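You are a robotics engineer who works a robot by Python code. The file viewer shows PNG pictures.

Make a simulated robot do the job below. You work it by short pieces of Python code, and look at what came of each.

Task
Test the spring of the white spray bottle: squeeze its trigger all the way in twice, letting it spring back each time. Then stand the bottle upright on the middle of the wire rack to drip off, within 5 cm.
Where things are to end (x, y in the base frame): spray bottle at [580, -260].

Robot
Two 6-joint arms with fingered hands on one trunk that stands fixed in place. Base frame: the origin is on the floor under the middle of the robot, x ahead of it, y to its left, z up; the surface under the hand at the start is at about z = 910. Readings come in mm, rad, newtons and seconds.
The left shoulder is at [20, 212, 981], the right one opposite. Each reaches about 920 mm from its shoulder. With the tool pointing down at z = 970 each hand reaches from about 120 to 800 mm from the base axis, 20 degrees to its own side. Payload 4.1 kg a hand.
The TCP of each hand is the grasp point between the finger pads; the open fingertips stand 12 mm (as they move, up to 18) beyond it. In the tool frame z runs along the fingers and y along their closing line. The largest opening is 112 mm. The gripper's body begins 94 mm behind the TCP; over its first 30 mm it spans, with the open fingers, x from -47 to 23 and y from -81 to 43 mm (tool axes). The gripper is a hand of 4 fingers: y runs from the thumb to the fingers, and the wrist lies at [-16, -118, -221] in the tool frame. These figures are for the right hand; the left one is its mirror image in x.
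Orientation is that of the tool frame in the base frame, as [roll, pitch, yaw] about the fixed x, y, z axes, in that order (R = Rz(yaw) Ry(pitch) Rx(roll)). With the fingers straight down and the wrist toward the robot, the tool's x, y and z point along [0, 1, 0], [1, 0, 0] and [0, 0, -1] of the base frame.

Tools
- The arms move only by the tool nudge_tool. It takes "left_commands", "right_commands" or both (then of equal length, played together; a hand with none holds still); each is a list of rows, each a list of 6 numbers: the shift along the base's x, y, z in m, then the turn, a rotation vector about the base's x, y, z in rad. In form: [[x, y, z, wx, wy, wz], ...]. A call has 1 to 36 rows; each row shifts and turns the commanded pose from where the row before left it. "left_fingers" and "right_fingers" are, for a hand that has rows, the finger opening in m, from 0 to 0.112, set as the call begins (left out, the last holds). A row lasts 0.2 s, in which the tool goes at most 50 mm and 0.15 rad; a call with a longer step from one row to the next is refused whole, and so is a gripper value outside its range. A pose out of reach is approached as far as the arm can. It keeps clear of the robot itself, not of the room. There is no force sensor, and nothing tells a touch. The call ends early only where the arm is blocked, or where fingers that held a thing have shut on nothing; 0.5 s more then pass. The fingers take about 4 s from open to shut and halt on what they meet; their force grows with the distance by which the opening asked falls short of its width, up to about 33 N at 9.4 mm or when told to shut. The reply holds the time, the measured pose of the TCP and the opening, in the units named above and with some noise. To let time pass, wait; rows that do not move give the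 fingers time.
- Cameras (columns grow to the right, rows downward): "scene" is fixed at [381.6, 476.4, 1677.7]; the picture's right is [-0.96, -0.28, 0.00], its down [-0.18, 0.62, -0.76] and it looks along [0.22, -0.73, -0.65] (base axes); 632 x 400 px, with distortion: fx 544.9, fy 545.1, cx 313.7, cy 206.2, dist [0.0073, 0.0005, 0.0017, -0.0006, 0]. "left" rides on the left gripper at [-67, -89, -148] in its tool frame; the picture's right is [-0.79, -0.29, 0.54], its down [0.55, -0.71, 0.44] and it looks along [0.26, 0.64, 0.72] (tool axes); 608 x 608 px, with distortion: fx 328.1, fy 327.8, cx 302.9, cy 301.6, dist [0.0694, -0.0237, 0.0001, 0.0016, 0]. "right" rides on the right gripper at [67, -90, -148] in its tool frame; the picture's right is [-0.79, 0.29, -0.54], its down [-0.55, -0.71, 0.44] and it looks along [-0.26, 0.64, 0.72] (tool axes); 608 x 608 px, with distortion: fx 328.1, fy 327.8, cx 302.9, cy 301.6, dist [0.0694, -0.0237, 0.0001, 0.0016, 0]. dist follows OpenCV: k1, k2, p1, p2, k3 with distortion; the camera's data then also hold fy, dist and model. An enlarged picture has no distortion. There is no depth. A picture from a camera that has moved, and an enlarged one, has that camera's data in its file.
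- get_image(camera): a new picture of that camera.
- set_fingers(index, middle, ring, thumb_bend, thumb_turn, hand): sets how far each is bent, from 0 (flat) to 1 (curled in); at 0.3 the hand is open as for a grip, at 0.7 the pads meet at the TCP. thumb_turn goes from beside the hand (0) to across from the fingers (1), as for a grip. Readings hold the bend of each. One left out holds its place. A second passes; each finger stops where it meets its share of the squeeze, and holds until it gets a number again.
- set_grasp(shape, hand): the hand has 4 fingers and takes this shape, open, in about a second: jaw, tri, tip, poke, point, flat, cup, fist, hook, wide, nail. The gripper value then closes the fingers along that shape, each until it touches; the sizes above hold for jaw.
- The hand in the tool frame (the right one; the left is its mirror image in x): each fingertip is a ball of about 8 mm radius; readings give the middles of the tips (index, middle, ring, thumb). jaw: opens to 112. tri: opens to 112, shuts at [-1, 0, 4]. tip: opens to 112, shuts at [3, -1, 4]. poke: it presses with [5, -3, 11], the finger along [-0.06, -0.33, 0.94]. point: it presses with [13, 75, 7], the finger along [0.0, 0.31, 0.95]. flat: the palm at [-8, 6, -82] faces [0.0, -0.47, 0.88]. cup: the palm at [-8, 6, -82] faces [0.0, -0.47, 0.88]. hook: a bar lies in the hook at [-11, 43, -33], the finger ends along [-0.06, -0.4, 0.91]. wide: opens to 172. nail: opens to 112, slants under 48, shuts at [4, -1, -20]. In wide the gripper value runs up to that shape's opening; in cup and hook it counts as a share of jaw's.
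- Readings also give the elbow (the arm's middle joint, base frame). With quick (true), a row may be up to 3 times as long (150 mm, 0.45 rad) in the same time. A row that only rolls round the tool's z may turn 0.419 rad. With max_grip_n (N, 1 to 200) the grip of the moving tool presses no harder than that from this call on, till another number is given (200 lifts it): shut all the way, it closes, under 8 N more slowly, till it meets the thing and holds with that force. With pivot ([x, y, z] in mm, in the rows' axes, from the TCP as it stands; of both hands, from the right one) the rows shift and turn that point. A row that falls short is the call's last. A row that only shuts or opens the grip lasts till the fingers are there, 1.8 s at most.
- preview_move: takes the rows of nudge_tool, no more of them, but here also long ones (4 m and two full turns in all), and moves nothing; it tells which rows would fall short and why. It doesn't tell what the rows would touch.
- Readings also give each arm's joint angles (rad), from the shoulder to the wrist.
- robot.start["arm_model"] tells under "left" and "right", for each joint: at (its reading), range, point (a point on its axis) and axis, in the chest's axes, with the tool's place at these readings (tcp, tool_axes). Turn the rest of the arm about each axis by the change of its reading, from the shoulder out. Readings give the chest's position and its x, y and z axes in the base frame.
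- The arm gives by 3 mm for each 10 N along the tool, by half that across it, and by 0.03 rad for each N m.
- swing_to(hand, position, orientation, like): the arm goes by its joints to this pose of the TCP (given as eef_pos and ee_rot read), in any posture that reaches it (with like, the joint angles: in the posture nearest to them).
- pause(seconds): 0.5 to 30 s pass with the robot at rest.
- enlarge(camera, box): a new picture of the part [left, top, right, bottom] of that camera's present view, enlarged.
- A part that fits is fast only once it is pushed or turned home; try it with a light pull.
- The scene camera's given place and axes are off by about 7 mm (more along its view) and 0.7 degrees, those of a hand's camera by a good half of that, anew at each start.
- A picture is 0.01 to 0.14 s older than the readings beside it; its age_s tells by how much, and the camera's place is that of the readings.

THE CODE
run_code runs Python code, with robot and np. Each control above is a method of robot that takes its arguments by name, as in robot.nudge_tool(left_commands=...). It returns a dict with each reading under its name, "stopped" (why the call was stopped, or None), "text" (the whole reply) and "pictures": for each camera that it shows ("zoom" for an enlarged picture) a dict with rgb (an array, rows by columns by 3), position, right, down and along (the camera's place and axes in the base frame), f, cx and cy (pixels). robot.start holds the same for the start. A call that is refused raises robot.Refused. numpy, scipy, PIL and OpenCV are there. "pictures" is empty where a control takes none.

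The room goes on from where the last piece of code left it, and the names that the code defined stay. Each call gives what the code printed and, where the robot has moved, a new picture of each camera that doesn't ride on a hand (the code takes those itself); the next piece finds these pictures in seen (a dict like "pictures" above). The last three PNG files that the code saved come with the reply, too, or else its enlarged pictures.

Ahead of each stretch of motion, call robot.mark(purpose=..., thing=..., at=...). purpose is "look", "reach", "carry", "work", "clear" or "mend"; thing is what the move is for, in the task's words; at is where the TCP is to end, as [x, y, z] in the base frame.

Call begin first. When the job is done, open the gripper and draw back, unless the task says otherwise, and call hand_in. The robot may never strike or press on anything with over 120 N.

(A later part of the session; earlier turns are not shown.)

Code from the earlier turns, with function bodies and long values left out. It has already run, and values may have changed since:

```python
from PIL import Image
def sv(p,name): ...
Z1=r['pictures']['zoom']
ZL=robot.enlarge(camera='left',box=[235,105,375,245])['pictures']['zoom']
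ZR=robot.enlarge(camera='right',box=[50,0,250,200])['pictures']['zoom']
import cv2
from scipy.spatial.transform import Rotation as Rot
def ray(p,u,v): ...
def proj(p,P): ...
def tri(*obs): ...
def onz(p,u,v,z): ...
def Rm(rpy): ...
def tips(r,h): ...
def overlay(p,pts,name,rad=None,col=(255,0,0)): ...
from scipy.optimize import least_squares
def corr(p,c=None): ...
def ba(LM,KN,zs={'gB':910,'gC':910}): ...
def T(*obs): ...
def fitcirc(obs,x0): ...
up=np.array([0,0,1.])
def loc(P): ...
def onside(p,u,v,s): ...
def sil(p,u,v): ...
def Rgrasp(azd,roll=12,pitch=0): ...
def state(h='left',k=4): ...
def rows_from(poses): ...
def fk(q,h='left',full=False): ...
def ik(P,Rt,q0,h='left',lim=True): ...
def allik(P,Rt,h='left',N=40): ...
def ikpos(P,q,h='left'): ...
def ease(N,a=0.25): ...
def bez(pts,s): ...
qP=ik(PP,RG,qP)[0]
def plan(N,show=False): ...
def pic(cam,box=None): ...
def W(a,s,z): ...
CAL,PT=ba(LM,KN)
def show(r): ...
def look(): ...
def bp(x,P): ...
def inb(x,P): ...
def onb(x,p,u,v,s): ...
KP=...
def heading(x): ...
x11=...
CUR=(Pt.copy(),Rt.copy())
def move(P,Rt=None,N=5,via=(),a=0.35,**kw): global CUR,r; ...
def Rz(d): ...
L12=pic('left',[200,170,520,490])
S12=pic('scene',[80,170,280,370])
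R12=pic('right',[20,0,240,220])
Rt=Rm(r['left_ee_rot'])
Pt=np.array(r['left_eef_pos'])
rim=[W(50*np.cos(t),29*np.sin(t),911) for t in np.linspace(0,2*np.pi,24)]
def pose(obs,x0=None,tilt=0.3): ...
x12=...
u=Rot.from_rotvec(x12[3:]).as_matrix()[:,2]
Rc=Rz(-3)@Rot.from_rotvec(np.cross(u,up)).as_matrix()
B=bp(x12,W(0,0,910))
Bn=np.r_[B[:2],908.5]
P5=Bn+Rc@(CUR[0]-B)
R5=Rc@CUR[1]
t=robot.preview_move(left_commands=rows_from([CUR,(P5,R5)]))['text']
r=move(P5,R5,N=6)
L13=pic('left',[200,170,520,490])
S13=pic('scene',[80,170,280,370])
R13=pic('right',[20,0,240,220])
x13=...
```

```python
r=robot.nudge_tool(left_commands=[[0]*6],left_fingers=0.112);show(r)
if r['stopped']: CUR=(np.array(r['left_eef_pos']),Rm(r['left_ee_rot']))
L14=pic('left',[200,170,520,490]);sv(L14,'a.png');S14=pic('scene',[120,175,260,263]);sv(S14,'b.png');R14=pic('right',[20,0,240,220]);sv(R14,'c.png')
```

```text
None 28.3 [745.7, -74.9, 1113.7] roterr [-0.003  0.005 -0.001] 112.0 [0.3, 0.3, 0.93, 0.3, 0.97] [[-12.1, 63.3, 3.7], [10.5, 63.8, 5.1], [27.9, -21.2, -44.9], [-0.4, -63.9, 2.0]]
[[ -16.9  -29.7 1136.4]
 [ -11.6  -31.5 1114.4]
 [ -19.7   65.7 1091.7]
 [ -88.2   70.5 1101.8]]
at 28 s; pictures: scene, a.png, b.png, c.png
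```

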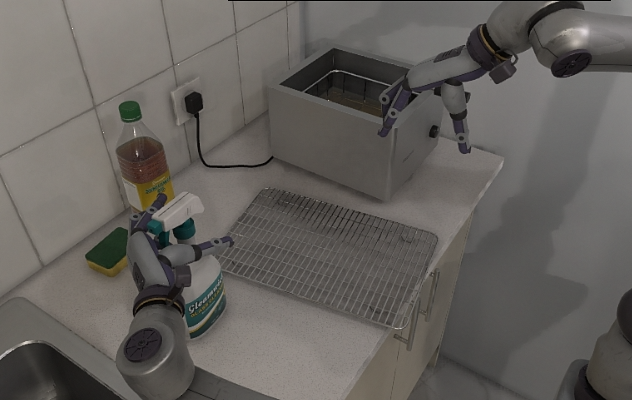

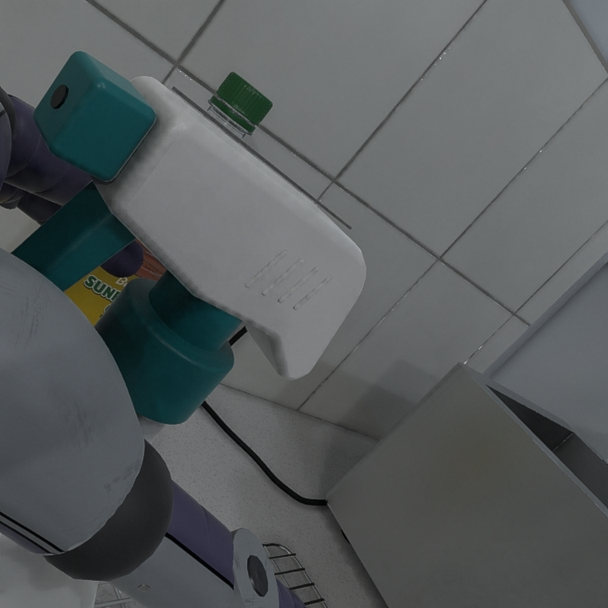

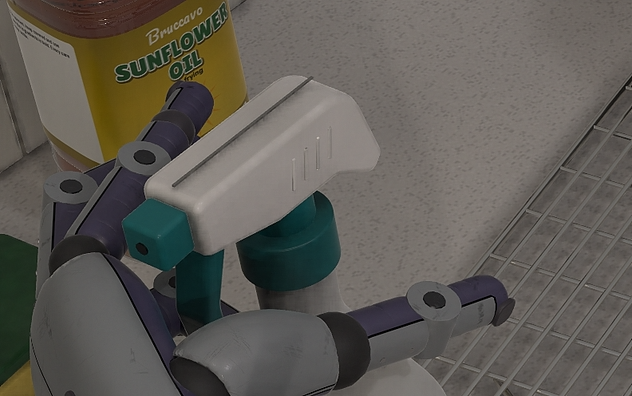

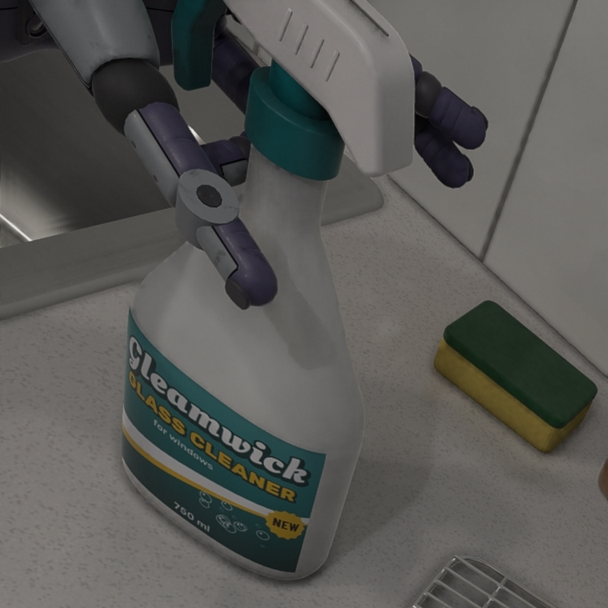

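```python
o14=[('grb',S14,312,78),('grf',S14,174,185),('r4b',S14,330,155),('r4t',S14,331,127),('r1b',S14,293,190),('new',R14,285,525),('ltr',R14,326,454),('lbr',R14,295,571),('ml',R14,191,519),('r4b',R14,327,80),('r4t',R14,338,50),('r1b',R14,279,42),('grb',R14,388,33)]
x14=pose(o14+[('grb',L14,351,227),('grf',L14,173,88),('r4b',L14,293,309),('r4t',L14,331,277),('r1b',L14,246,286)],x0=x13)
x14b=pose(o14,x0=x13)
Rt=Rm(r['left_ee_rot']);Pt=np.array(r['left_eef_pos'])
for nm,P in KP.items(): print(nm,Rt.T@(bp(x14,P)-Pt))
NK=bp(x14,W(0,0,1110));hb=heading(x14)
RG4=Rgrasp(hb+1,roll=14)
PG4=np.r_[NK[:2],1118.0]+np.r_[(3*RG4[:,1]-2.5*RG4[:,2])[:2],0];print(PG4,ik(PG4,RG4,qP))
def orbit(N,P1,R1,bulge):
    P0,R0_=CUR;w=Rot.from_matrix(R1@R0_.T).as_rotvec();a=R0_.T@(NK-P0);b=R1.T@(NK-P1);out=[]
    for s in ease(N,0.25):
        sr=max(0,(s-0.04)/0.96);Rr=Rot.from_rotvec(w*sr).as_matrix()@R0_
        k=1-(1-s)**4;l=a+(b-a)*k+np.array(bulge)*np.sin(np.pi*s)
        out.append((NK-Rr@l,Rr))
    return out
poses=orbit(17,PG4,RG4,[0,-8,8]);qq=np.array(r['left_joint angles'])
for P,Rr in poses:
    qq,e=ik(P,Rr,qq);print(P.round(),qq,round(e,3),*[(Rr.T@(bp(x14,KP[k])-P)).round() for k in('neck','knee','noz','tail')])
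rows=rows_from(poses);print(np.linalg.norm(np.array(rows)[:,3:],axis=1).max(),robot.preview_move(left_commands=rows)['text'])
```

```text
neck [ 744.639  -49.585 1100.523] heading 77.7 up [-0.001 -0.002  1.   ] base [744.766 -49.258 910.523] res 1.5 off [1.354 0.683 0.063]
neck [ 744.532  -49.549 1100.552] heading 77.9 up [-0.    -0.002  1.   ] base [744.552 -49.201 910.552] res 1.5 off [0. 0. 0.]
neck [  6.791  -6.773 -23.647]
tn [  6.719 -10.916 -68.579]
tf [  8.884   0.876 -68.067]
knee [ -6.373  -8.31  -73.249]
tip [ 14.347  -6.323 -65.988]
noz [-33.259  -4.645 -90.904]
tail [-27.195 -12.006   6.179]
[ 742.752  -46.258 1118.   ] (array([-0.66 ,  1.124,  0.   ,  0.956,  1.034, -1.266,  0.147]), np.float64(9.522911846318382e-14))
[ 746.  -76. 1114.] [-0.116  1.233  0.     0.584 -1.834 -0.918  2.659] 0.0 [  8.  -8. -25.] [ -5.  -9. -74.] [-32.  -5. -92.] [-27. -13.   5.]
[ 747.  -75. 1115.] [-0.113  1.24   0.     0.565 -1.843 -0.924  2.672] 0.0 [  7.  -8. -23.] [ -5.  -9. -73.] [-32.  -5. -90.] [-27. -13.   7.]
[ 748.  -70. 1116.] [-0.113  1.197  0.     0.659 -1.797 -0.895  2.605] 0.0 [  7.  -8. -18.] [ -5.  -9. -68.] [-32.  -5. -86.] [-27. -14.  11.]
[ 751.  -64. 1117.] [-0.14   1.063  0.     0.964 -1.571 -0.77   2.335] 0.0 [  7.  -9. -12.] [ -5.  -5. -62.] [-32.   0. -79.] [-27. -18.  16.]
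[ 753.  -56. 1118.] [-0.179  0.971  0.     1.167 -1.299 -0.674  2.068] 0.0 [  7. -10.  -6.] [ -5.  -1. -55.] [-31.   6. -72.] [-28. -22.  21.]
[ 754.  -50. 1120.] [-0.228  0.907  0.     1.303 -0.991 -0.61   1.793] 0.0 [  7. -11.  -1.] [ -4.   3. -48.] [-31.  12. -65.] [-28. -26.  24.]
[ 754.  -45. 1120.] [-0.281  0.864  0.     1.385 -0.672 -0.579  1.522] 0.0 [  7. -12.   3.] [ -4.   8. -43.] [-30.  19. -58.] [-28. -30.  26.]
[ 752.  -41. 1121.] [-0.334  0.837  0.     1.428 -0.359 -0.578  1.263] 0.0 [  7. -13.   6.] [ -4.  12. -37.] [-30.  25. -52.] [-29. -34.  26.]
[ 751.  -38. 1121.] [-0.384  0.824  0.     1.445 -0.071 -0.607  1.028] 0.0 [  7. -13.   8.] [ -3.  17. -32.] [-29.  31. -46.] [-29. -36.  25.]
[ 748.  -37. 1121.] [-0.43   0.824  0.     1.445  0.177 -0.666  0.83 ] 0.0 [  7. -13.   9.] [ -3.  21. -28.] [-29.  36. -40.] [-29. -38.  23.]
[ 746.  -36. 1121.] [-0.474  0.837  0.     1.431  0.382 -0.747  0.672] 0.0 [  7. -12.   9.] [ -3.  26. -24.] [-29.  42. -35.] [-29. -39.  19.]
[ 744.  -37. 1120.] [-0.516  0.862  0.     1.4    0.551 -0.841  0.549] 0.0 [  7. -11.   9.] [ -3.  30. -20.] [-29.  47. -29.] [-29. -40.  15.]
[ 743.  -39. 1120.] [-0.556  0.9    0.     1.348  0.692 -0.941  0.449] 0.0 [  7. -10.   8.] [ -3.  34. -16.] [-29.  52. -24.] [-28. -39.  11.]
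[ 742.  -41. 1119.] [-0.592  0.95   0.     1.271  0.811 -1.04   0.362] 0.0 [ 7. -9.  7.] [ -3.  38. -12.] [-29.  56. -18.] [-28. -38.   5.]
[ 742.  -43. 1119.] [-0.623  1.008  0.     1.172  0.91  -1.132  0.281] 0.0 [ 7. -7.  5.] [-3. 41. -8.] [-29.  60. -13.] [-28. -37.   0.]
[ 742.  -45. 1118.] [-0.644  1.066  0.     1.068  0.98  -1.205  0.213] 0.0 [ 7. -6.  4.] [-3. 44. -5.] [-30.  62.  -8.] [-28. -35.  -4.]
[ 743.  -46. 1118.] [-0.656  1.108  0.     0.987  1.021 -1.25   0.165] 0.0 [ 7. -5.  3.] [-4. 45. -3.] [-30.  64.  -6.] [-27. -34.  -7.]
[ 743.  -46. 1118.] [-0.66   1.124  0.     0.956  1.034 -1.266  0.147] 0.0 [ 7. -5.  2.] [-4. 45. -3.] [-30.  64.  -5.] [-27. -33.  -8.]
0.11572339524168976 every row is in reach
left fingertips at the last pose, as now bent (base frame): [[758.0, 11.0, 1144.0], [760.0, 17.0, 1122.0], [696.0, -50.0, 1086.0], [733.0, -106.0, 1102.0]]
at 28 s; pictures: scene
```

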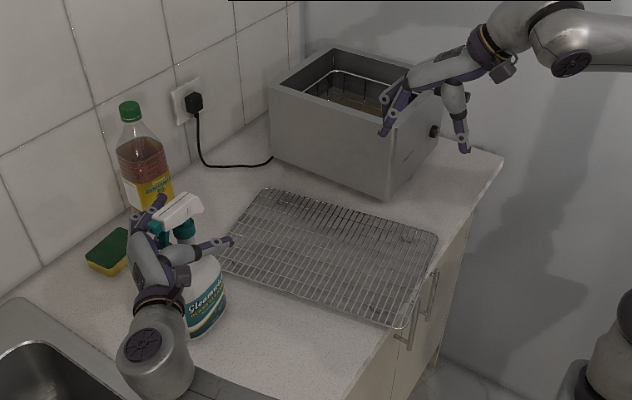

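```python
robot.mark(purpose='mend',thing='trigger of the white spray bottle',at=[float(v) for v in PG4])
r=robot.nudge_tool(left_commands=rows);CUR=(PG4.copy(),RG4.copy());show(r)
if r['stopped']: CUR=(np.array(r['left_eef_pos']),Rm(r['left_ee_rot']))
def look():
    a=pic('left',[200,230,520,550]);sv(a,'a.png');b=pic('scene',[120,185,260,273]);sv(b,'b.png');c=pic('right',[70,0,190,120]);sv(c,'c.png');return a,b,c
L15,S15,R15=look()
```

```text
None 32.1 [743.1, -45.5, 1117.9] roterr [-0.002  0.001  0.002] 111.9 [0.3, 0.3, 0.93, 0.3, 0.97] [[-12.1, 63.3, 3.7], [10.5, 63.8, 5.1], [27.9, -21.2, -44.9], [-0.4, -63.9, 2.0]]
[[  17.1   79.  1144.8]
 [  22.6   81.5 1123. ]
 [ -69.9   72.6 1085.8]
 [ -79.     5.9 1103. ]]
at 32 s; pictures: scene, a.png, b.png, c.png
```

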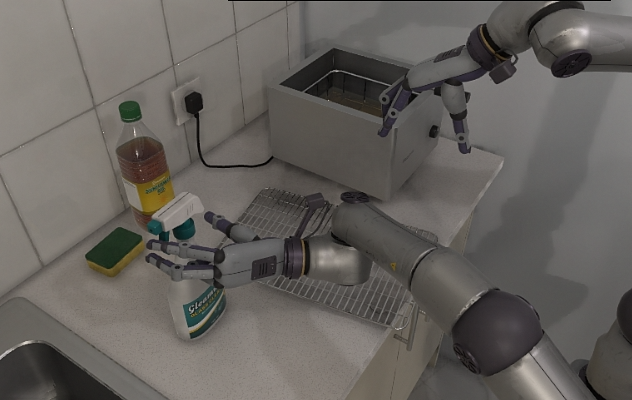

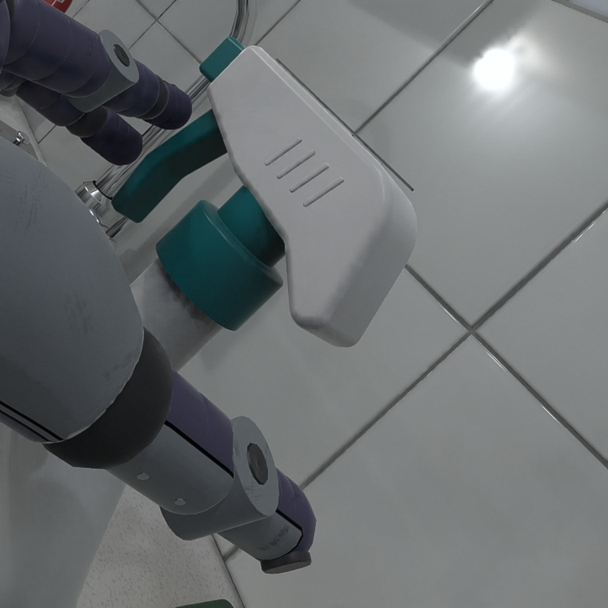

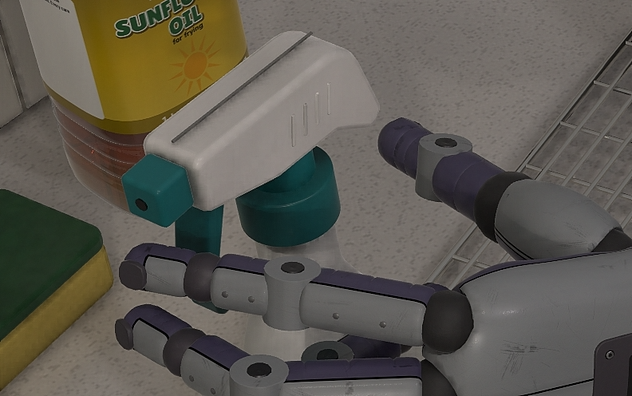

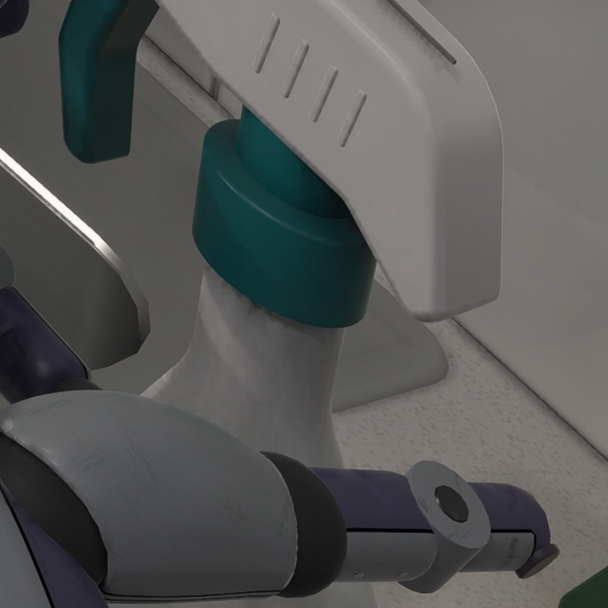

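```python
x15=pose([('grb',L15,413,190),('grf',L15,277,58),('r4b',L15,305,205),('r4t',L15,343,180),('r1b',L15,266,164),('grb',S15,312,33),('grf',S15,174,141),('r4b',S15,330,110),('r1b',S15,293,145),('r4b',R15,343,145),('r4t',R15,363,91),('r1b',R15,257,72),('grb',R15,455,62)],x0=x14)
def intool(x):
    Rt=Rm(r['left_ee_rot']);Pt=np.array(r['left_eef_pos'])
    d={nm:Rt.T@(bp(x,P)-Pt) for nm,P in KP.items()};print({k:v.round(1).tolist() for k,v in d.items()});return d
d=intool(x15);assert 0<d['neck'][2]<5.5 and 0.5<d['tip'][2]<7
robot.mark(purpose='work',thing='trigger of the white spray bottle',at=[float(v) for v in PG4])
r=robot.nudge_tool(left_commands=[[0]*6],left_fingers=0.046);show(r)
L16,S16,R16=look()
```

```text
neck [ 744.644  -49.569 1100.509] heading 77.6 up [-0.002 -0.001  1.   ] base [744.953 -49.4   910.51 ] res 1.5 off [-0.604  1.073 -0.243]
{'neck': [6.3, -5.4, 2.3], 'tn': [9.0, 39.4, -2.8], 'tf': [9.0, 39.2, 9.2], 'knee': [-4.1, 44.7, -2.8], 'tip': [15.6, 36.6, 3.2], 'noz': [-30.3, 63.5, -4.6], 'tail': [-27.5, -33.9, -8.5]}
None 34.9 [743.4, -44.6, 1118.0] roterr [-0.006  0.004 -0.001] 51.9 [0.45, 0.51, 1.0, 0.54, 1.0] [[-9.5, 42.2, 4.1], [10.7, 34.3, 4.4], [26.5, -24.4, -62.6], [-0.7, -29.8, 2.8]]
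[[   2.7   66.8 1137.2]
 [   0.5   64.9 1115.7]
 [ -82.8   85.  1086.6]
 [ -51.8   26.2 1111.7]]
at 35 s; pictures: scene, a.png, b.png, c.png
```

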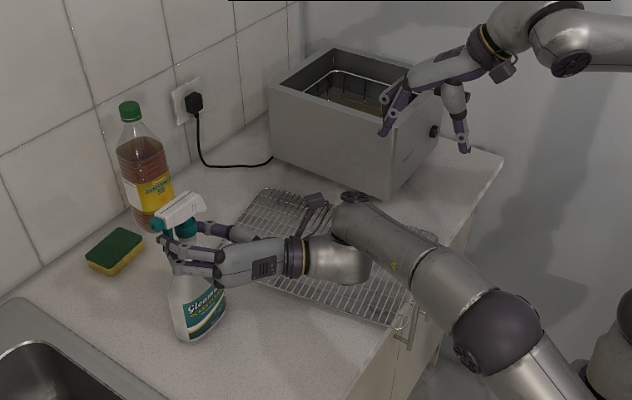

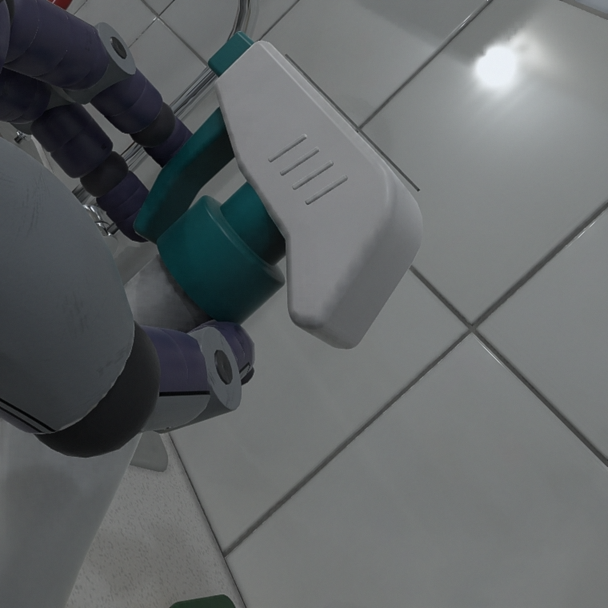

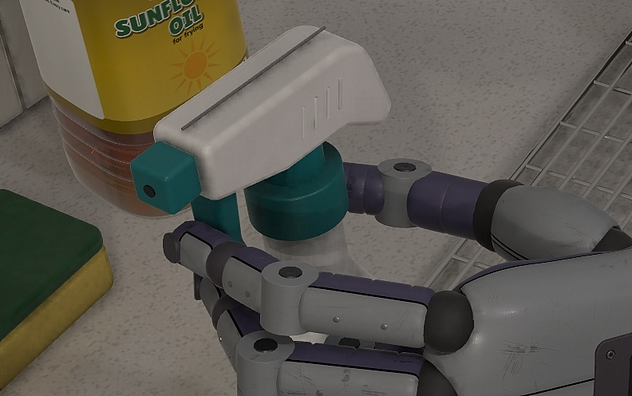

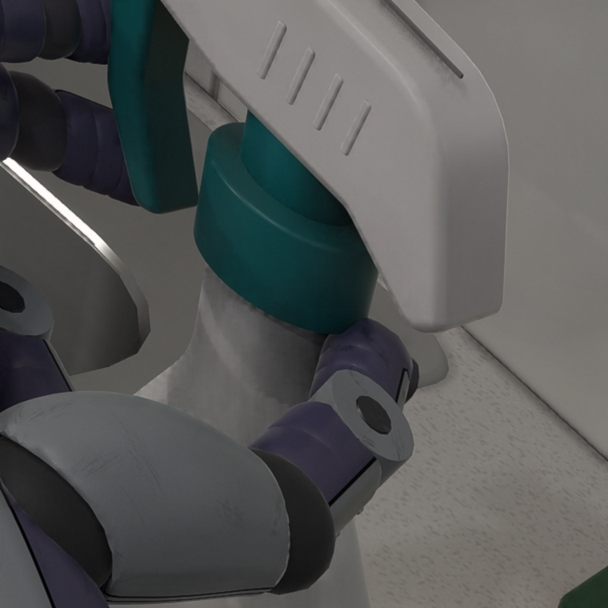

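```python
r=robot.nudge_tool(left_commands=[[0]*6],left_fingers=0.028);show(r)
L17,S17,R17=look()
```

```text
None 35.9 [744.3, -45.7, 1118.6] roterr [-0.008  0.004 -0.001] 42.4 [0.47, 0.57, 1.0, 0.58, 1.0] [[-10.1, 39.9, 3.7], [10.6, 27.7, 3.9], [28.3, -23.2, -62.3], [-0.7, -23.7, 2.5]]
[[   0.5   64.3 1137.7]
 [  -4.9   59.9 1114.8]
 [ -81.4   84.3 1085.8]
 [ -47.3   28.7 1113.7]]
at 36 s; pictures: scene, a.png, b.png, c.png
```

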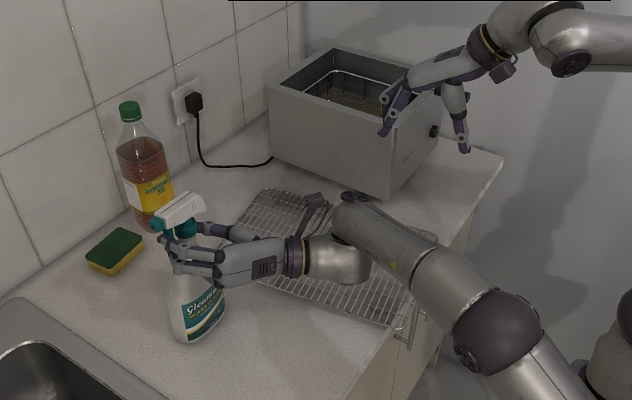

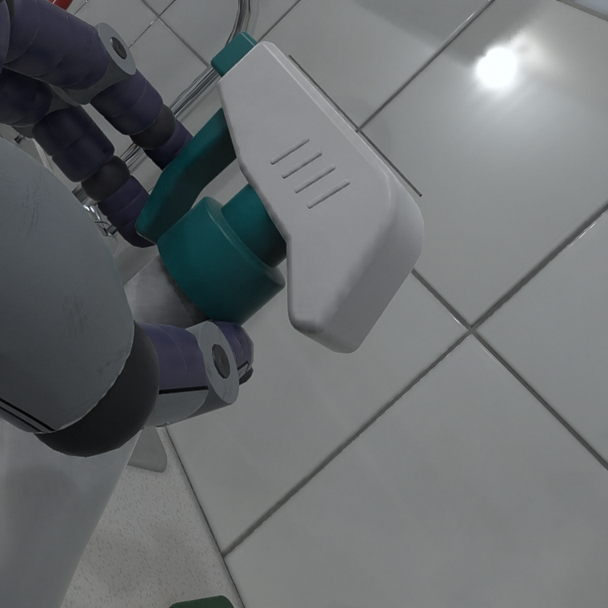

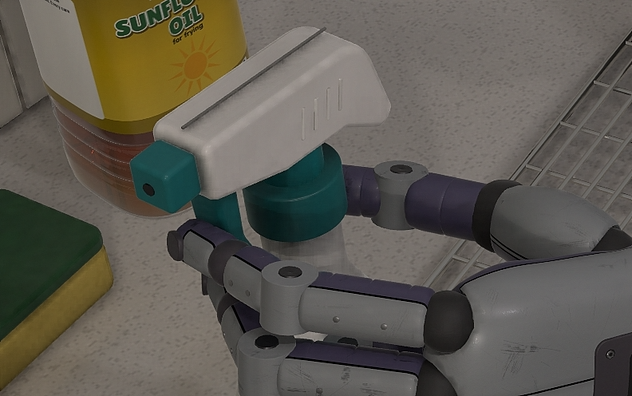

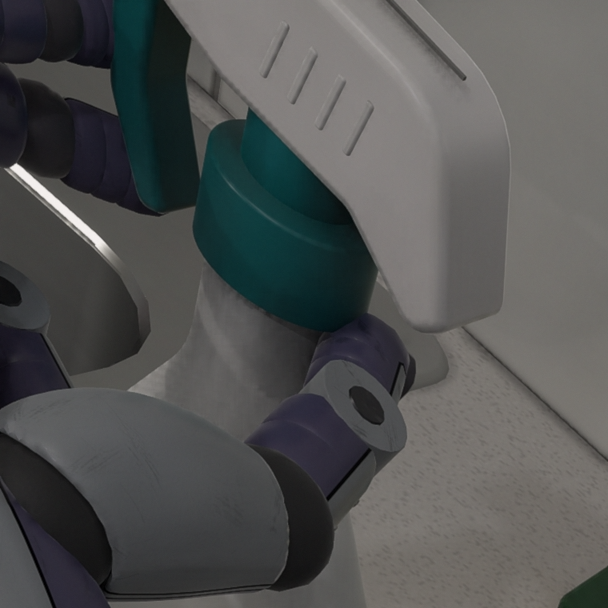

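```python
x16=pose([('grb',L16,420,190),('grf',L16,288,54),('r4b',L16,307,204),('r4t',L16,347,178),('r1b',L16,270,161),('grb',S16,324,28),('grf',S16,182,128),('r4b',S16,341,106),('r1b',S16,302,139),('r4b',R16,345,154),('r4t',R16,368,101),('r1b',R16,261,78),('grb',R16,462,77)],x0=x14)
x17=pose([('grb',L17,421,195),('grf',L17,290,55),('r4b',L17,309,208),('r4t',L17,349,183),('r1b',L17,272,163),('grb',S17,324,29),('grf',S17,182,128),('r4b',S17,341,107),('r1b',S17,302,140),('r4b',R17,347,155),('r4t',R17,371,102),('r1b',R17,264,78),('grb',R17,465,79)],x0=x14)
for x_,R_,uv,L_,uv2 in [(x15,R15,(88,163),L15,(112,203)),(x16,R16,(159,213),L16,(133,226)),(x17,R17,(161,213),L17,(136,226))]:
    print(onb(x_,R_,*uv,6),onb(x_,L_,*uv2,6))
for x_,R_,uv in [(x15,R15,(130,153)),(x16,R16,(197,205)),(x17,R17,(198,205))]: print(onb(x_,R_,*uv,-6))
print([inb(x17,t).round(1) for t in tips(r,'left')])
im=np.hstack([p['rgb'][0:360,0:330] for p in (R15,R16,R17)]);Image.fromarray(np.clip(im*1.8,0,255).astype(np.uint8)).save('a.png')
im=np.hstack([p['rgb'][60:360,60:320] for p in (L15,L16,L17)]);Image.fromarray(cv2.resize(np.clip(im*1.8,0,255).astype(np.uint8),None,fx=1.6,fy=1.6,interpolation=cv2.INTER_CUBIC)).save('b.png')
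```

```text
neck [ 742.252  -50.148 1101.682] heading 75.7 up [-0.007 -0.032  0.999] base [743.491 -44.086 911.783] res 1.6 off [-1.037  1.934  0.732]
neck [ 742.281  -49.746 1101.506] heading 76.2 up [-0.002 -0.04   0.999] base [742.692 -42.14  911.659] res 1.9 off [-0.493  1.25   0.261]
[  38.299    6.    1111.766] [  44.047    6.    1110.694]
[  22.986    6.    1112.593] [  30.609    6.    1111.612]
[  22.208    6.    1113.062] [  28.275    6.    1112.573]
[  38.256   -6.    1111.816]
[  23.724   -6.    1111.683]
[  23.034   -6.    1112.062]
[array([  42.4,   -2.9, 1134.6]), array([  34.5,   -3.5, 1111.9]), array([ -14.8,   60.5, 1084.4]), array([ -18.2,   -4.4, 1113. ])]
at 36 s; pictures: a.png, b.png
```

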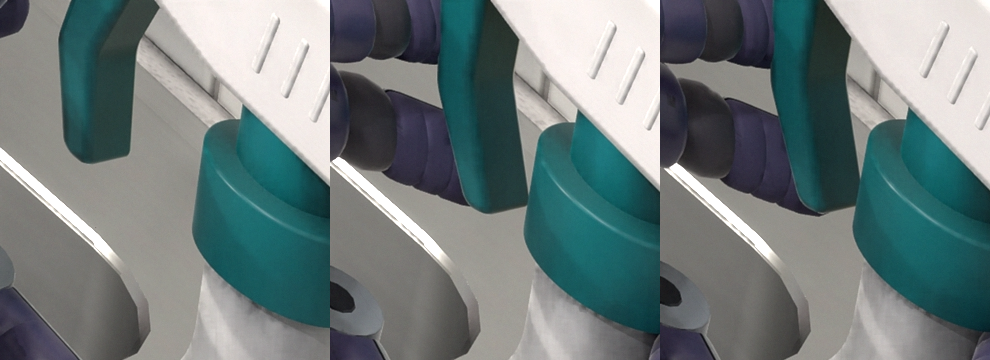

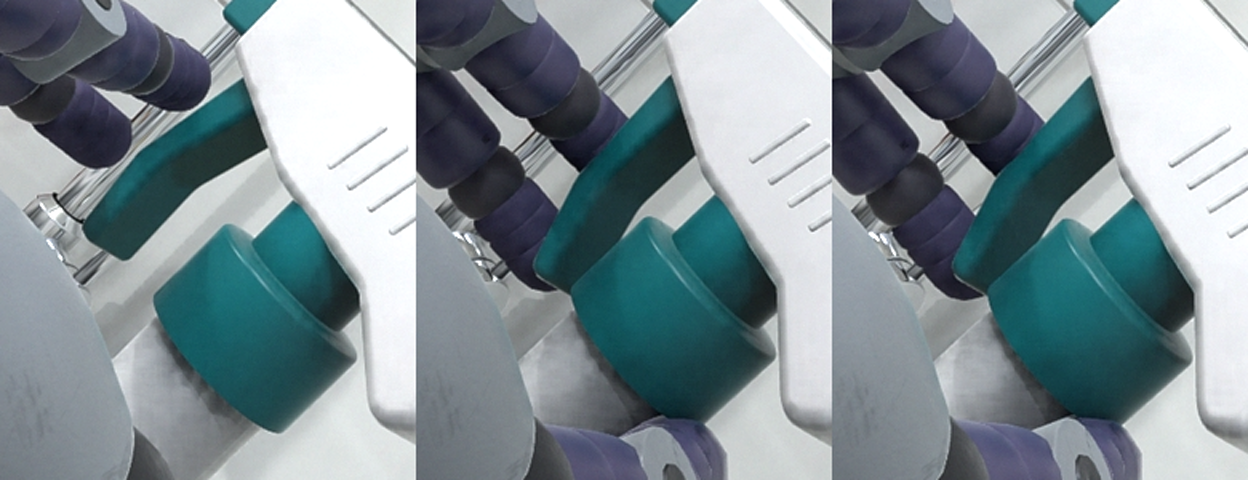

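```python
r=robot.nudge_tool(left_commands=[[0]*6],left_fingers=0.110);show(r)
if r['stopped']: CUR=(np.array(r['left_eef_pos']),Rm(r['left_ee_rot']))
L18,S18,R18=look()
```

```text
None 38.8 [744.2, -45.4, 1118.6] roterr [-0.004  0.    -0.001] 106.2 [0.3, 0.31, 0.94, 0.34, 0.97] [[-12.0, 63.0, 3.7], [10.6, 62.4, 5.1], [26.7, -21.2, -44.7], [0.5, -63.2, 1.8]]
[[  17.9   78.1 1145.3]
 [  22.5   80.  1123.2]
 [ -69.1   71.7 1087.6]
 [ -77.6    6.1 1103. ]]
at 39 s; pictures: scene, a.png, b.png, c.png
```

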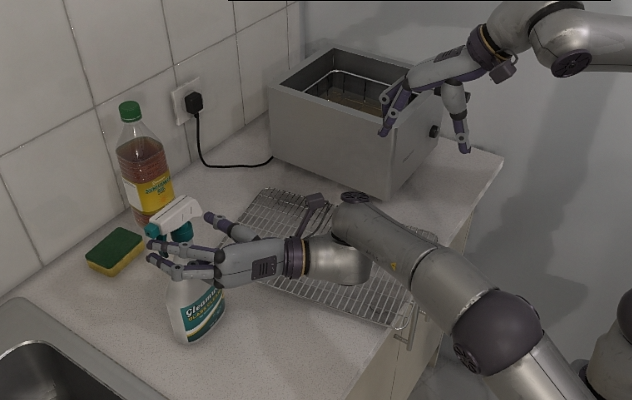

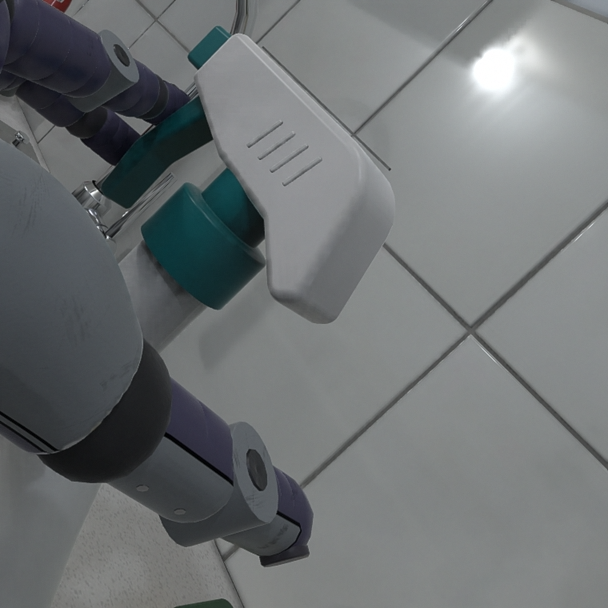

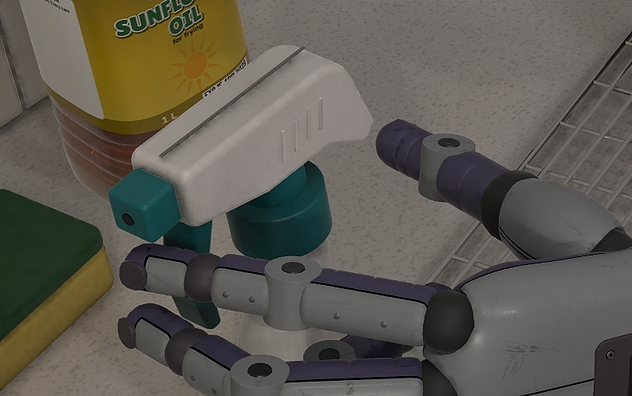

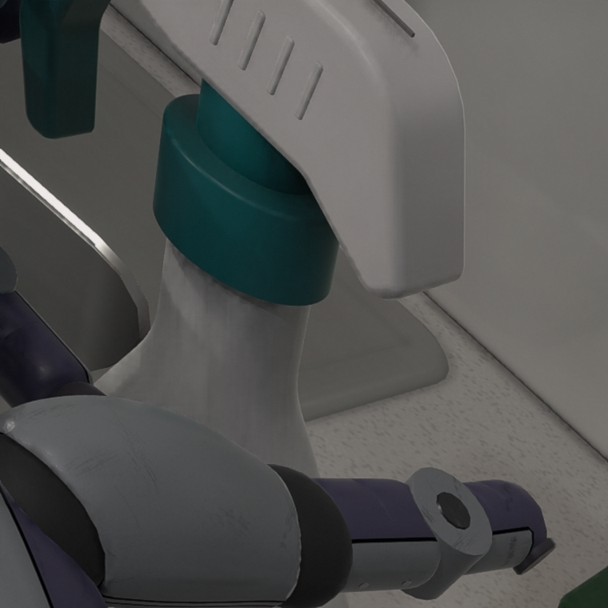

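```python
x18=pose([('grb',L18,391,170),('grf',L18,262,47),('r4b',L18,284,185),('r4t',L18,322,159),('r1b',L18,248,146),('grb',S18,304,48),('grf',S18,161,156),('r4b',S18,321,127),('r1b',S18,283,161),('r4b',R18,299,119),('r4t',R18,320,65),('r1b',R18,214,45),('grb',R18,413,35)],x0=x14)
intool(x18);print(onb(x18,R18,50,138,6),onb(x18,R18,94,130,-6))
```

```text
neck [ 743.992  -42.265 1100.166] heading 76.3 up [0.002 0.001 1.   ] base [743.533 -42.374 910.166] res 0.9 off [-0.393  0.502  0.536]
{'neck': [8.9, 0.9, -0.8], 'tn': [11.7, 45.8, -5.0], 'tf': [11.6, 45.3, 7.0], 'knee': [-1.4, 51.1, -4.9], 'tip': [18.2, 42.9, 0.9], 'noz': [-27.6, 70.0, -6.3], 'tail': [-24.9, -27.4, -12.2]}
[  38.433    6.    1112.03 ] [  38.442   -6.    1111.975]
at 39 s; pictures: none, as the robot has not moved
```

```python
PG5=CUR[0]+[-1.6,7.0,0.2];RG5=Rz(-1.3)@CUR[1]
robot.mark(purpose='work',thing='trigger of the white spray bottle',at=[float(v) for v in PG5])
r=move(PG5,RG5,N=1);d=intool(x18);assert 0<d['neck'][2]<5.5 and 0.5<d['tip'][2]<7
r=robot.nudge_tool(left_commands=[[0]*6],left_fingers=0.032);show(r)
L19,S19,R19=look()
```

```text
None 39.4 [741.1, -38.3, 1117.9] roterr [-0.001  0.002  0.004] 106.2 [0.3, 0.31, 0.94, 0.34, 0.97] [[-12.0, 63.0, 3.7], [10.6, 62.4, 5.1], [26.7, -21.2, -44.7], [0.5, -63.2, 1.8]]
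[[  20.7   84.6 1144.7]
 [  25.4   86.4 1122.6]
 [ -66.3   79.8 1086.9]
 [ -76.    14.4 1102.2]]
{'neck': [6.7, -5.0, 3.7], 'tn': [9.6, 39.7, -1.3], 'tf': [9.6, 39.5, 10.7], 'knee': [-3.5, 45.1, -1.2], 'tip': [16.1, 37.0, 4.7], 'noz': [-29.7, 64.0, -2.9], 'tail': [-27.2, -33.4, -7.1]}
None 42.3 [742.2, -38.0, 1117.7] roterr [-0.009  0.006  0.001] 49.0 [0.42, 0.52, 1.0, 0.59, 1.0] [[-9.9, 46.1, 4.3], [11.4, 33.3, 3.6], [27.2, -24.1, -63.5], [-0.6, -19.7, 2.0]]
[[   9.6   74.  1138. ]
 [   3.1   70.1 1114.3]
 [ -78.8   92.9 1085.9]
 [ -41.4   39.  1113.7]]
at 42 s; pictures: scene, a.png, b.png, c.png
```

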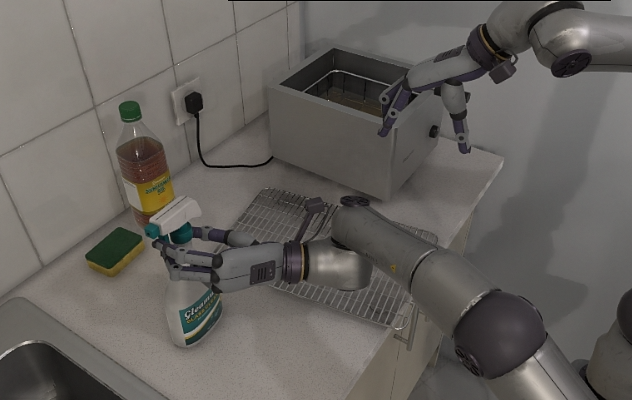

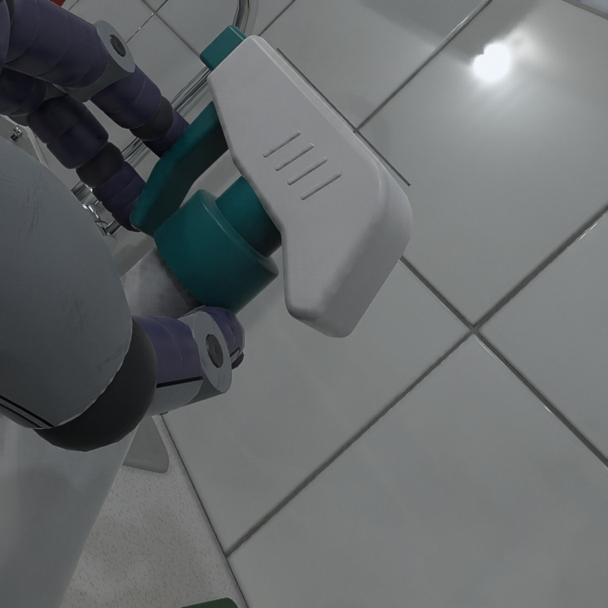

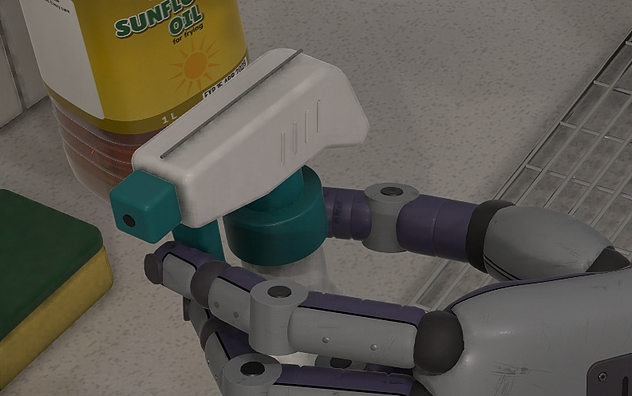

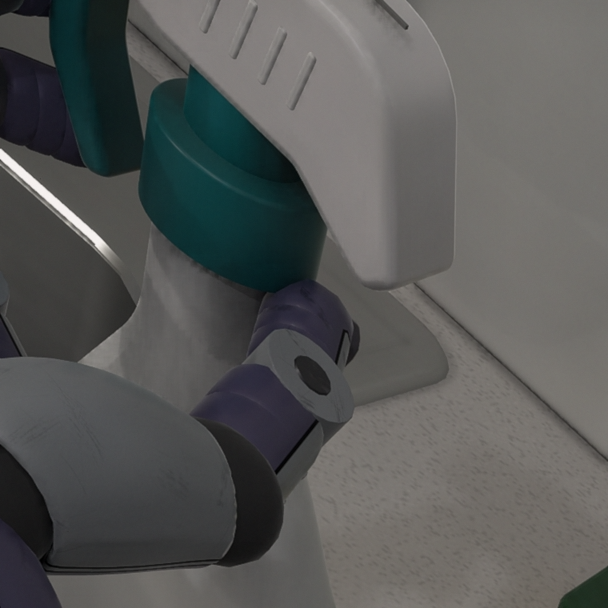

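```python
x19=pose([('grb',L19,410,185),('grf',L19,277,48),('r4b',L19,301,199),('r4t',L19,341,175),('r1b',L19,264,156),('grb',S19,301,51),('grf',S19,161,157),('r4b',S19,317,131),('r1b',S19,280,165),('r4b',R19,291,109),('r4t',R19,314,54),('r1b',R19,205,32),('grb',R19,407,27)],x0=x14)
print(onb(x19,R19,105,177,6),onb(x19,R19,144,168,-6),onb(x19,L19,129,219,6))
```

```text
neck [ 745.099  -38.719 1100.912] heading 78.0 up [-0.012 -0.023  1.   ] base [747.399 -34.271 910.977] res 2.1 off [-0.51   0.957 -0.252]
[  22.56     6.    1112.549] [  22.966   -6.    1111.82 ] [  28.905    6.    1111.428]
at 42 s; pictures: none, as the robot has not moved
```

```python
r=robot.nudge_tool(left_commands=[[0]*6],left_fingers=0.112);show(r)
if r['stopped']: CUR=(np.array(r['left_eef_pos']),Rm(r['left_ee_rot']))
L20,S20,R20=look()
```

```text
None 44.7 [740.4, -37.7, 1118.3] roterr [-0.002 -0.001  0.003] 107.8 [0.3, 0.3, 0.94, 0.17, 0.97] [[-12.2, 64.1, 2.7], [10.3, 63.9, 4.4], [27.6, -22.2, -46.7], [-0.3, -64.0, 2.4]]
[[  20.8   86.9 1145.6]
 [  26.    88.6 1123.7]
 [ -68.2   81.9 1086.1]
 [ -76.6   14.3 1103.2]]
at 45 s; pictures: scene, a.png, b.png, c.png
```

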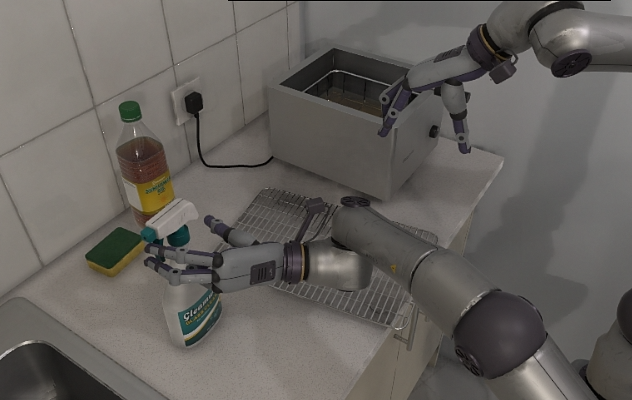

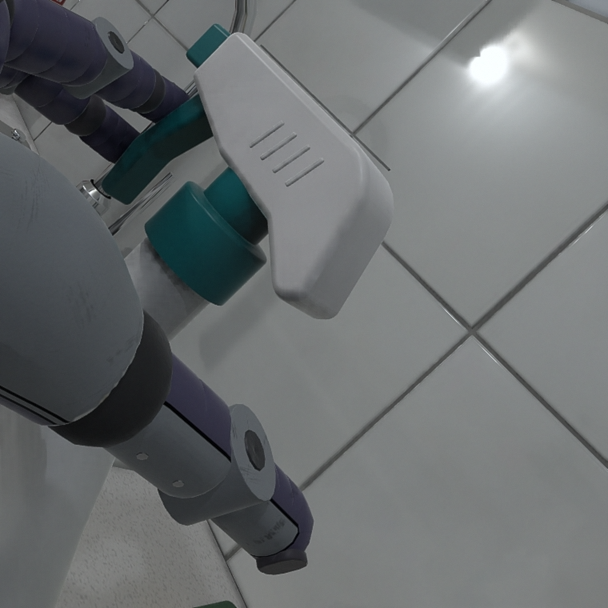

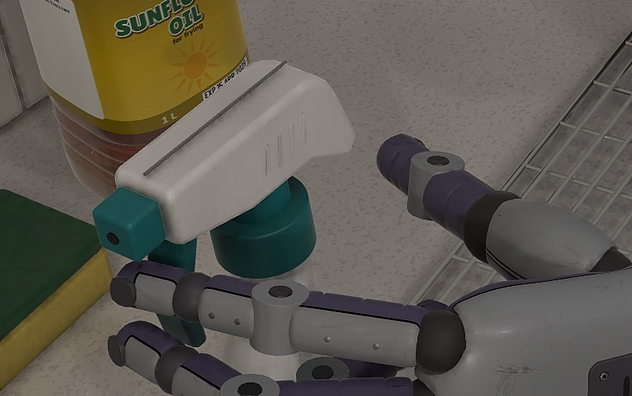

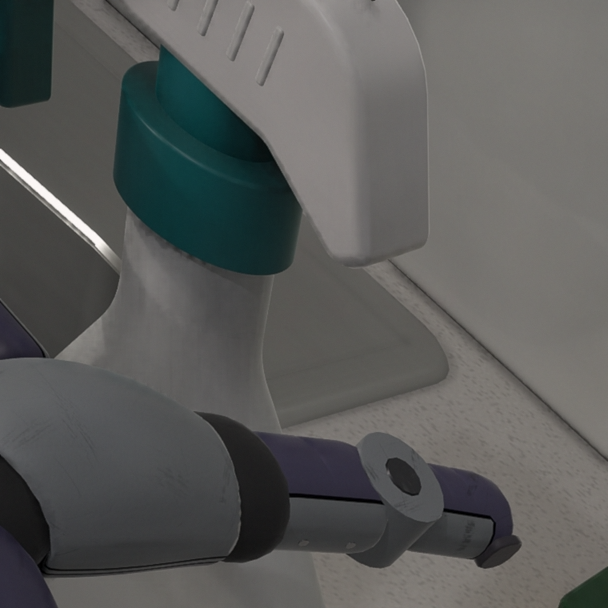

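```python
x20=pose([('grb',L20,390,170),('grf',L20,259,45),('r4b',L20,287,185),('r4t',L20,324,161),('r1b',L20,251,147),('grb',S20,286,62),('grf',S20,144,174),('r4b',S20,304,142),('r1b',S20,267,177),('r4b',R20,261,85),('r4t',R20,281,29),('r1b',R20,174,9)],x0=x14)
print(onb(x20,R20,8,108,6),onb(x20,R20,50,98,-6));intool(x20)
NK=bp(x20,W(0,0,1100));hb=heading(x20)
RG6=Rgrasp(hb-2,roll=-6);PG6=np.r_[NK[:2],1094.5]+np.r_[(1*RG6[:,1]-2.0*RG6[:,2])[:2],0]
q=np.array(r['left_joint angles']);q6,e=ik(PG6,RG6,q);print(PG6,q6,e)
for nm,t in dict(i_open=[-12,63,4],i_trig=[-10,42,5],i=[-8,21,4],m=[11,25,4],th=[0,-22,3],ring=[28,-21,-45]).items(): print(nm,inb(x20,PG6+RG6@t).round(1))
for a in (76,55,40,25):
    Rr=Rgrasp(a,-6);qq,e=ik(np.array([580,-260,1105.]),Rr,q6);print(a,qq,round(e,3),fk(qq,full=True)[2][[3,5]].round().tolist(),(np.array([580,-260,1105.])+Rr@[-67,-89,-148]).round())
SR=pic('scene',[195,170,455,335]);sv(SR,'a.png');RR=pic('right',[0,190,330,520]);sv(RR,'b.png')
```

```text
neck [ 746.525  -34.22  1100.367] heading 77.8 up [-0.009  0.007  1.   ] base [748.319 -35.624 910.381] res 1.0 off [-0.65   0.992 -0.443]
[  38.883    6.    1111.587] [  39.286   -6.    1111.377]
{'neck': [8.9, 2.7, 5.1], 'tn': [11.9, 47.3, -1.2], 'tf': [11.8, 47.4, 10.8], 'knee': [-1.1, 52.7, -1.3], 'tip': [18.4, 44.7, 4.9], 'noz': [-27.2, 71.7, -3.7], 'tail': [-25.1, -25.9, -5.0]}
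[ 744.829  -32.766 1094.5  ] [-0.631  1.063  0.     0.996  1.225 -1.134  0.347] 3.2107918174670964e-10
i_open [  64.8   -4.3 1099.8]
i_trig [  43.7   -4.5 1099.9]
i [  22.6   -2.8 1100. ]
m [  24.7   -2.7 1080.7]
th [ -20.9   -0.2 1096.3]
ring [ -21.    48.1 1068.9]
76 [-1.054  1.352  0.     0.55   1.462 -1.482  0.102] 0.0 [[203.0, -76.0, 1134.0], [336.0, -322.0, 1101.0]] [ 417. -303. 1181.]
55 [-1.007  1.062  0.     1.158  1.283 -1.138  0.434] 0.0 [[203.0, -9.0, 1221.0], [330.0, -231.0, 1101.0]] [ 412. -242. 1181.]
40 [-0.945  0.942  0.     1.392  1.034 -0.905  0.634] 0.0 [[209.0, 31.0, 1249.0], [346.0, -167.0, 1101.0]] [ 422. -199. 1181.]
25 [-0.864  0.869  0.     1.542  0.655 -0.709  0.91 ] 0.0 [[220.0, 65.0, 1261.0], [378.0, -110.0, 1101.0]] [ 444. -160. 1181.]
at 45 s; pictures: a.png, b.png
```

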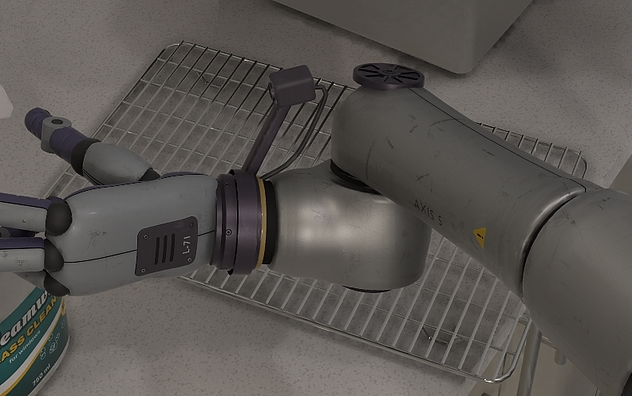

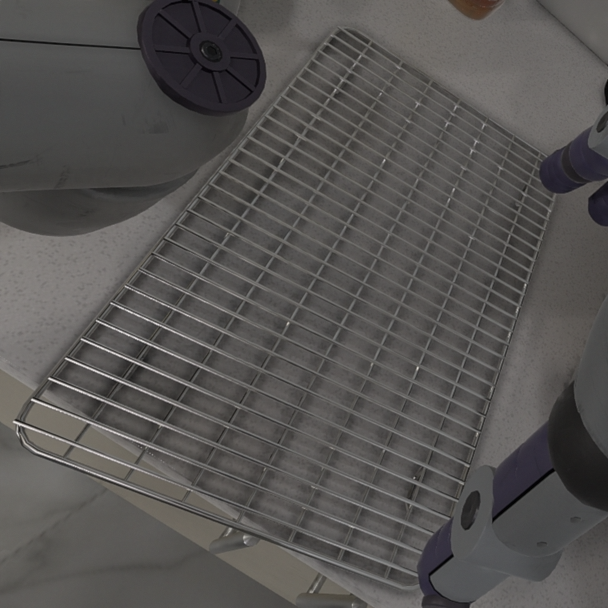

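```python
print('rack',T((SR,489,380),(RR,16,422)),T((SR,509,374),(RR,30,452)))
PG6=PG6+[0.8,-0.5,0]
robot.mark(purpose='reach',thing='white spray bottle',at=[float(v) for v in PG6])
r=move(PG6,RG6,N=6,via=[CUR[0]+[2,9,-4]]);d=intool(x20);print([inb(x20,t).round(1) for t in tips(r,'left')])
assert 0<d['neck'][2]<5 and d['tip'][0]<-19.5
r=robot.nudge_tool(left_commands=[[0]*6],left_fingers=0.015);show(r)
L21,S21,R21=look();R21=pic('right',[20,0,240,220]);sv(R21,'c.png')
```

```text
rack (array([ 413.411, -113.816,  926.   ]), [1.0, 1.0]) (array([ 401.4  , -126.395,  921.771]), [0.5, 0.5])
None 46.3 [746.0, -30.8, 1094.0] roterr [-0.006 -0.007  0.007] 107.8 [0.31, 0.3, 0.94, 0.17, 0.97] [[-12.4, 63.3, 3.3], [10.3, 63.9, 4.4], [27.6, -22.2, -46.7], [-0.3, -64.0, 2.4]]
[[  34.7   89.7 1099.5]
 [  33.9   87.6 1076.9]
 [ -66.9   78.4 1068.6]
 [ -69.9   16.2 1101.2]]
{'neck': [-15.9, -4.9, 1.4], 'tn': [-28.4, 37.9, -5.9], 'tf': [-28.4, 38.2, 6.1], 'knee': [-42.5, 38.4, -6.0], 'tip': [-21.4, 37.8, 0.1], 'noz': [-73.6, 47.2, -8.4], 'tail': [-38.0, -43.7, -7.7]}
[array([  67.4,   -3.8, 1099.4]), array([  65.6,   -4.8, 1076.8]), array([ -20.3,   48.7, 1068.6]), array([ -60.4,    0.7, 1100.6])]
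None 48.6 [745.2, -30.2, 1094.7] roterr [-0.001 -0.004  0.008] 23.6 [0.66, 0.62, 0.99, 0.58, 1.0] [[-6.9, 14.0, 4.6], [10.8, 19.8, 4.1], [27.1, -24.8, -55.3], [-0.3, -24.5, 2.9]]
[[  -5.2   60.8 1100.1]
 [  -2.2   63.5 1081.9]
 [ -74.2   85.  1070.1]
 [ -37.9   39.5 1097.6]]
at 49 s; pictures: scene, a.png, b.png, c.png
```

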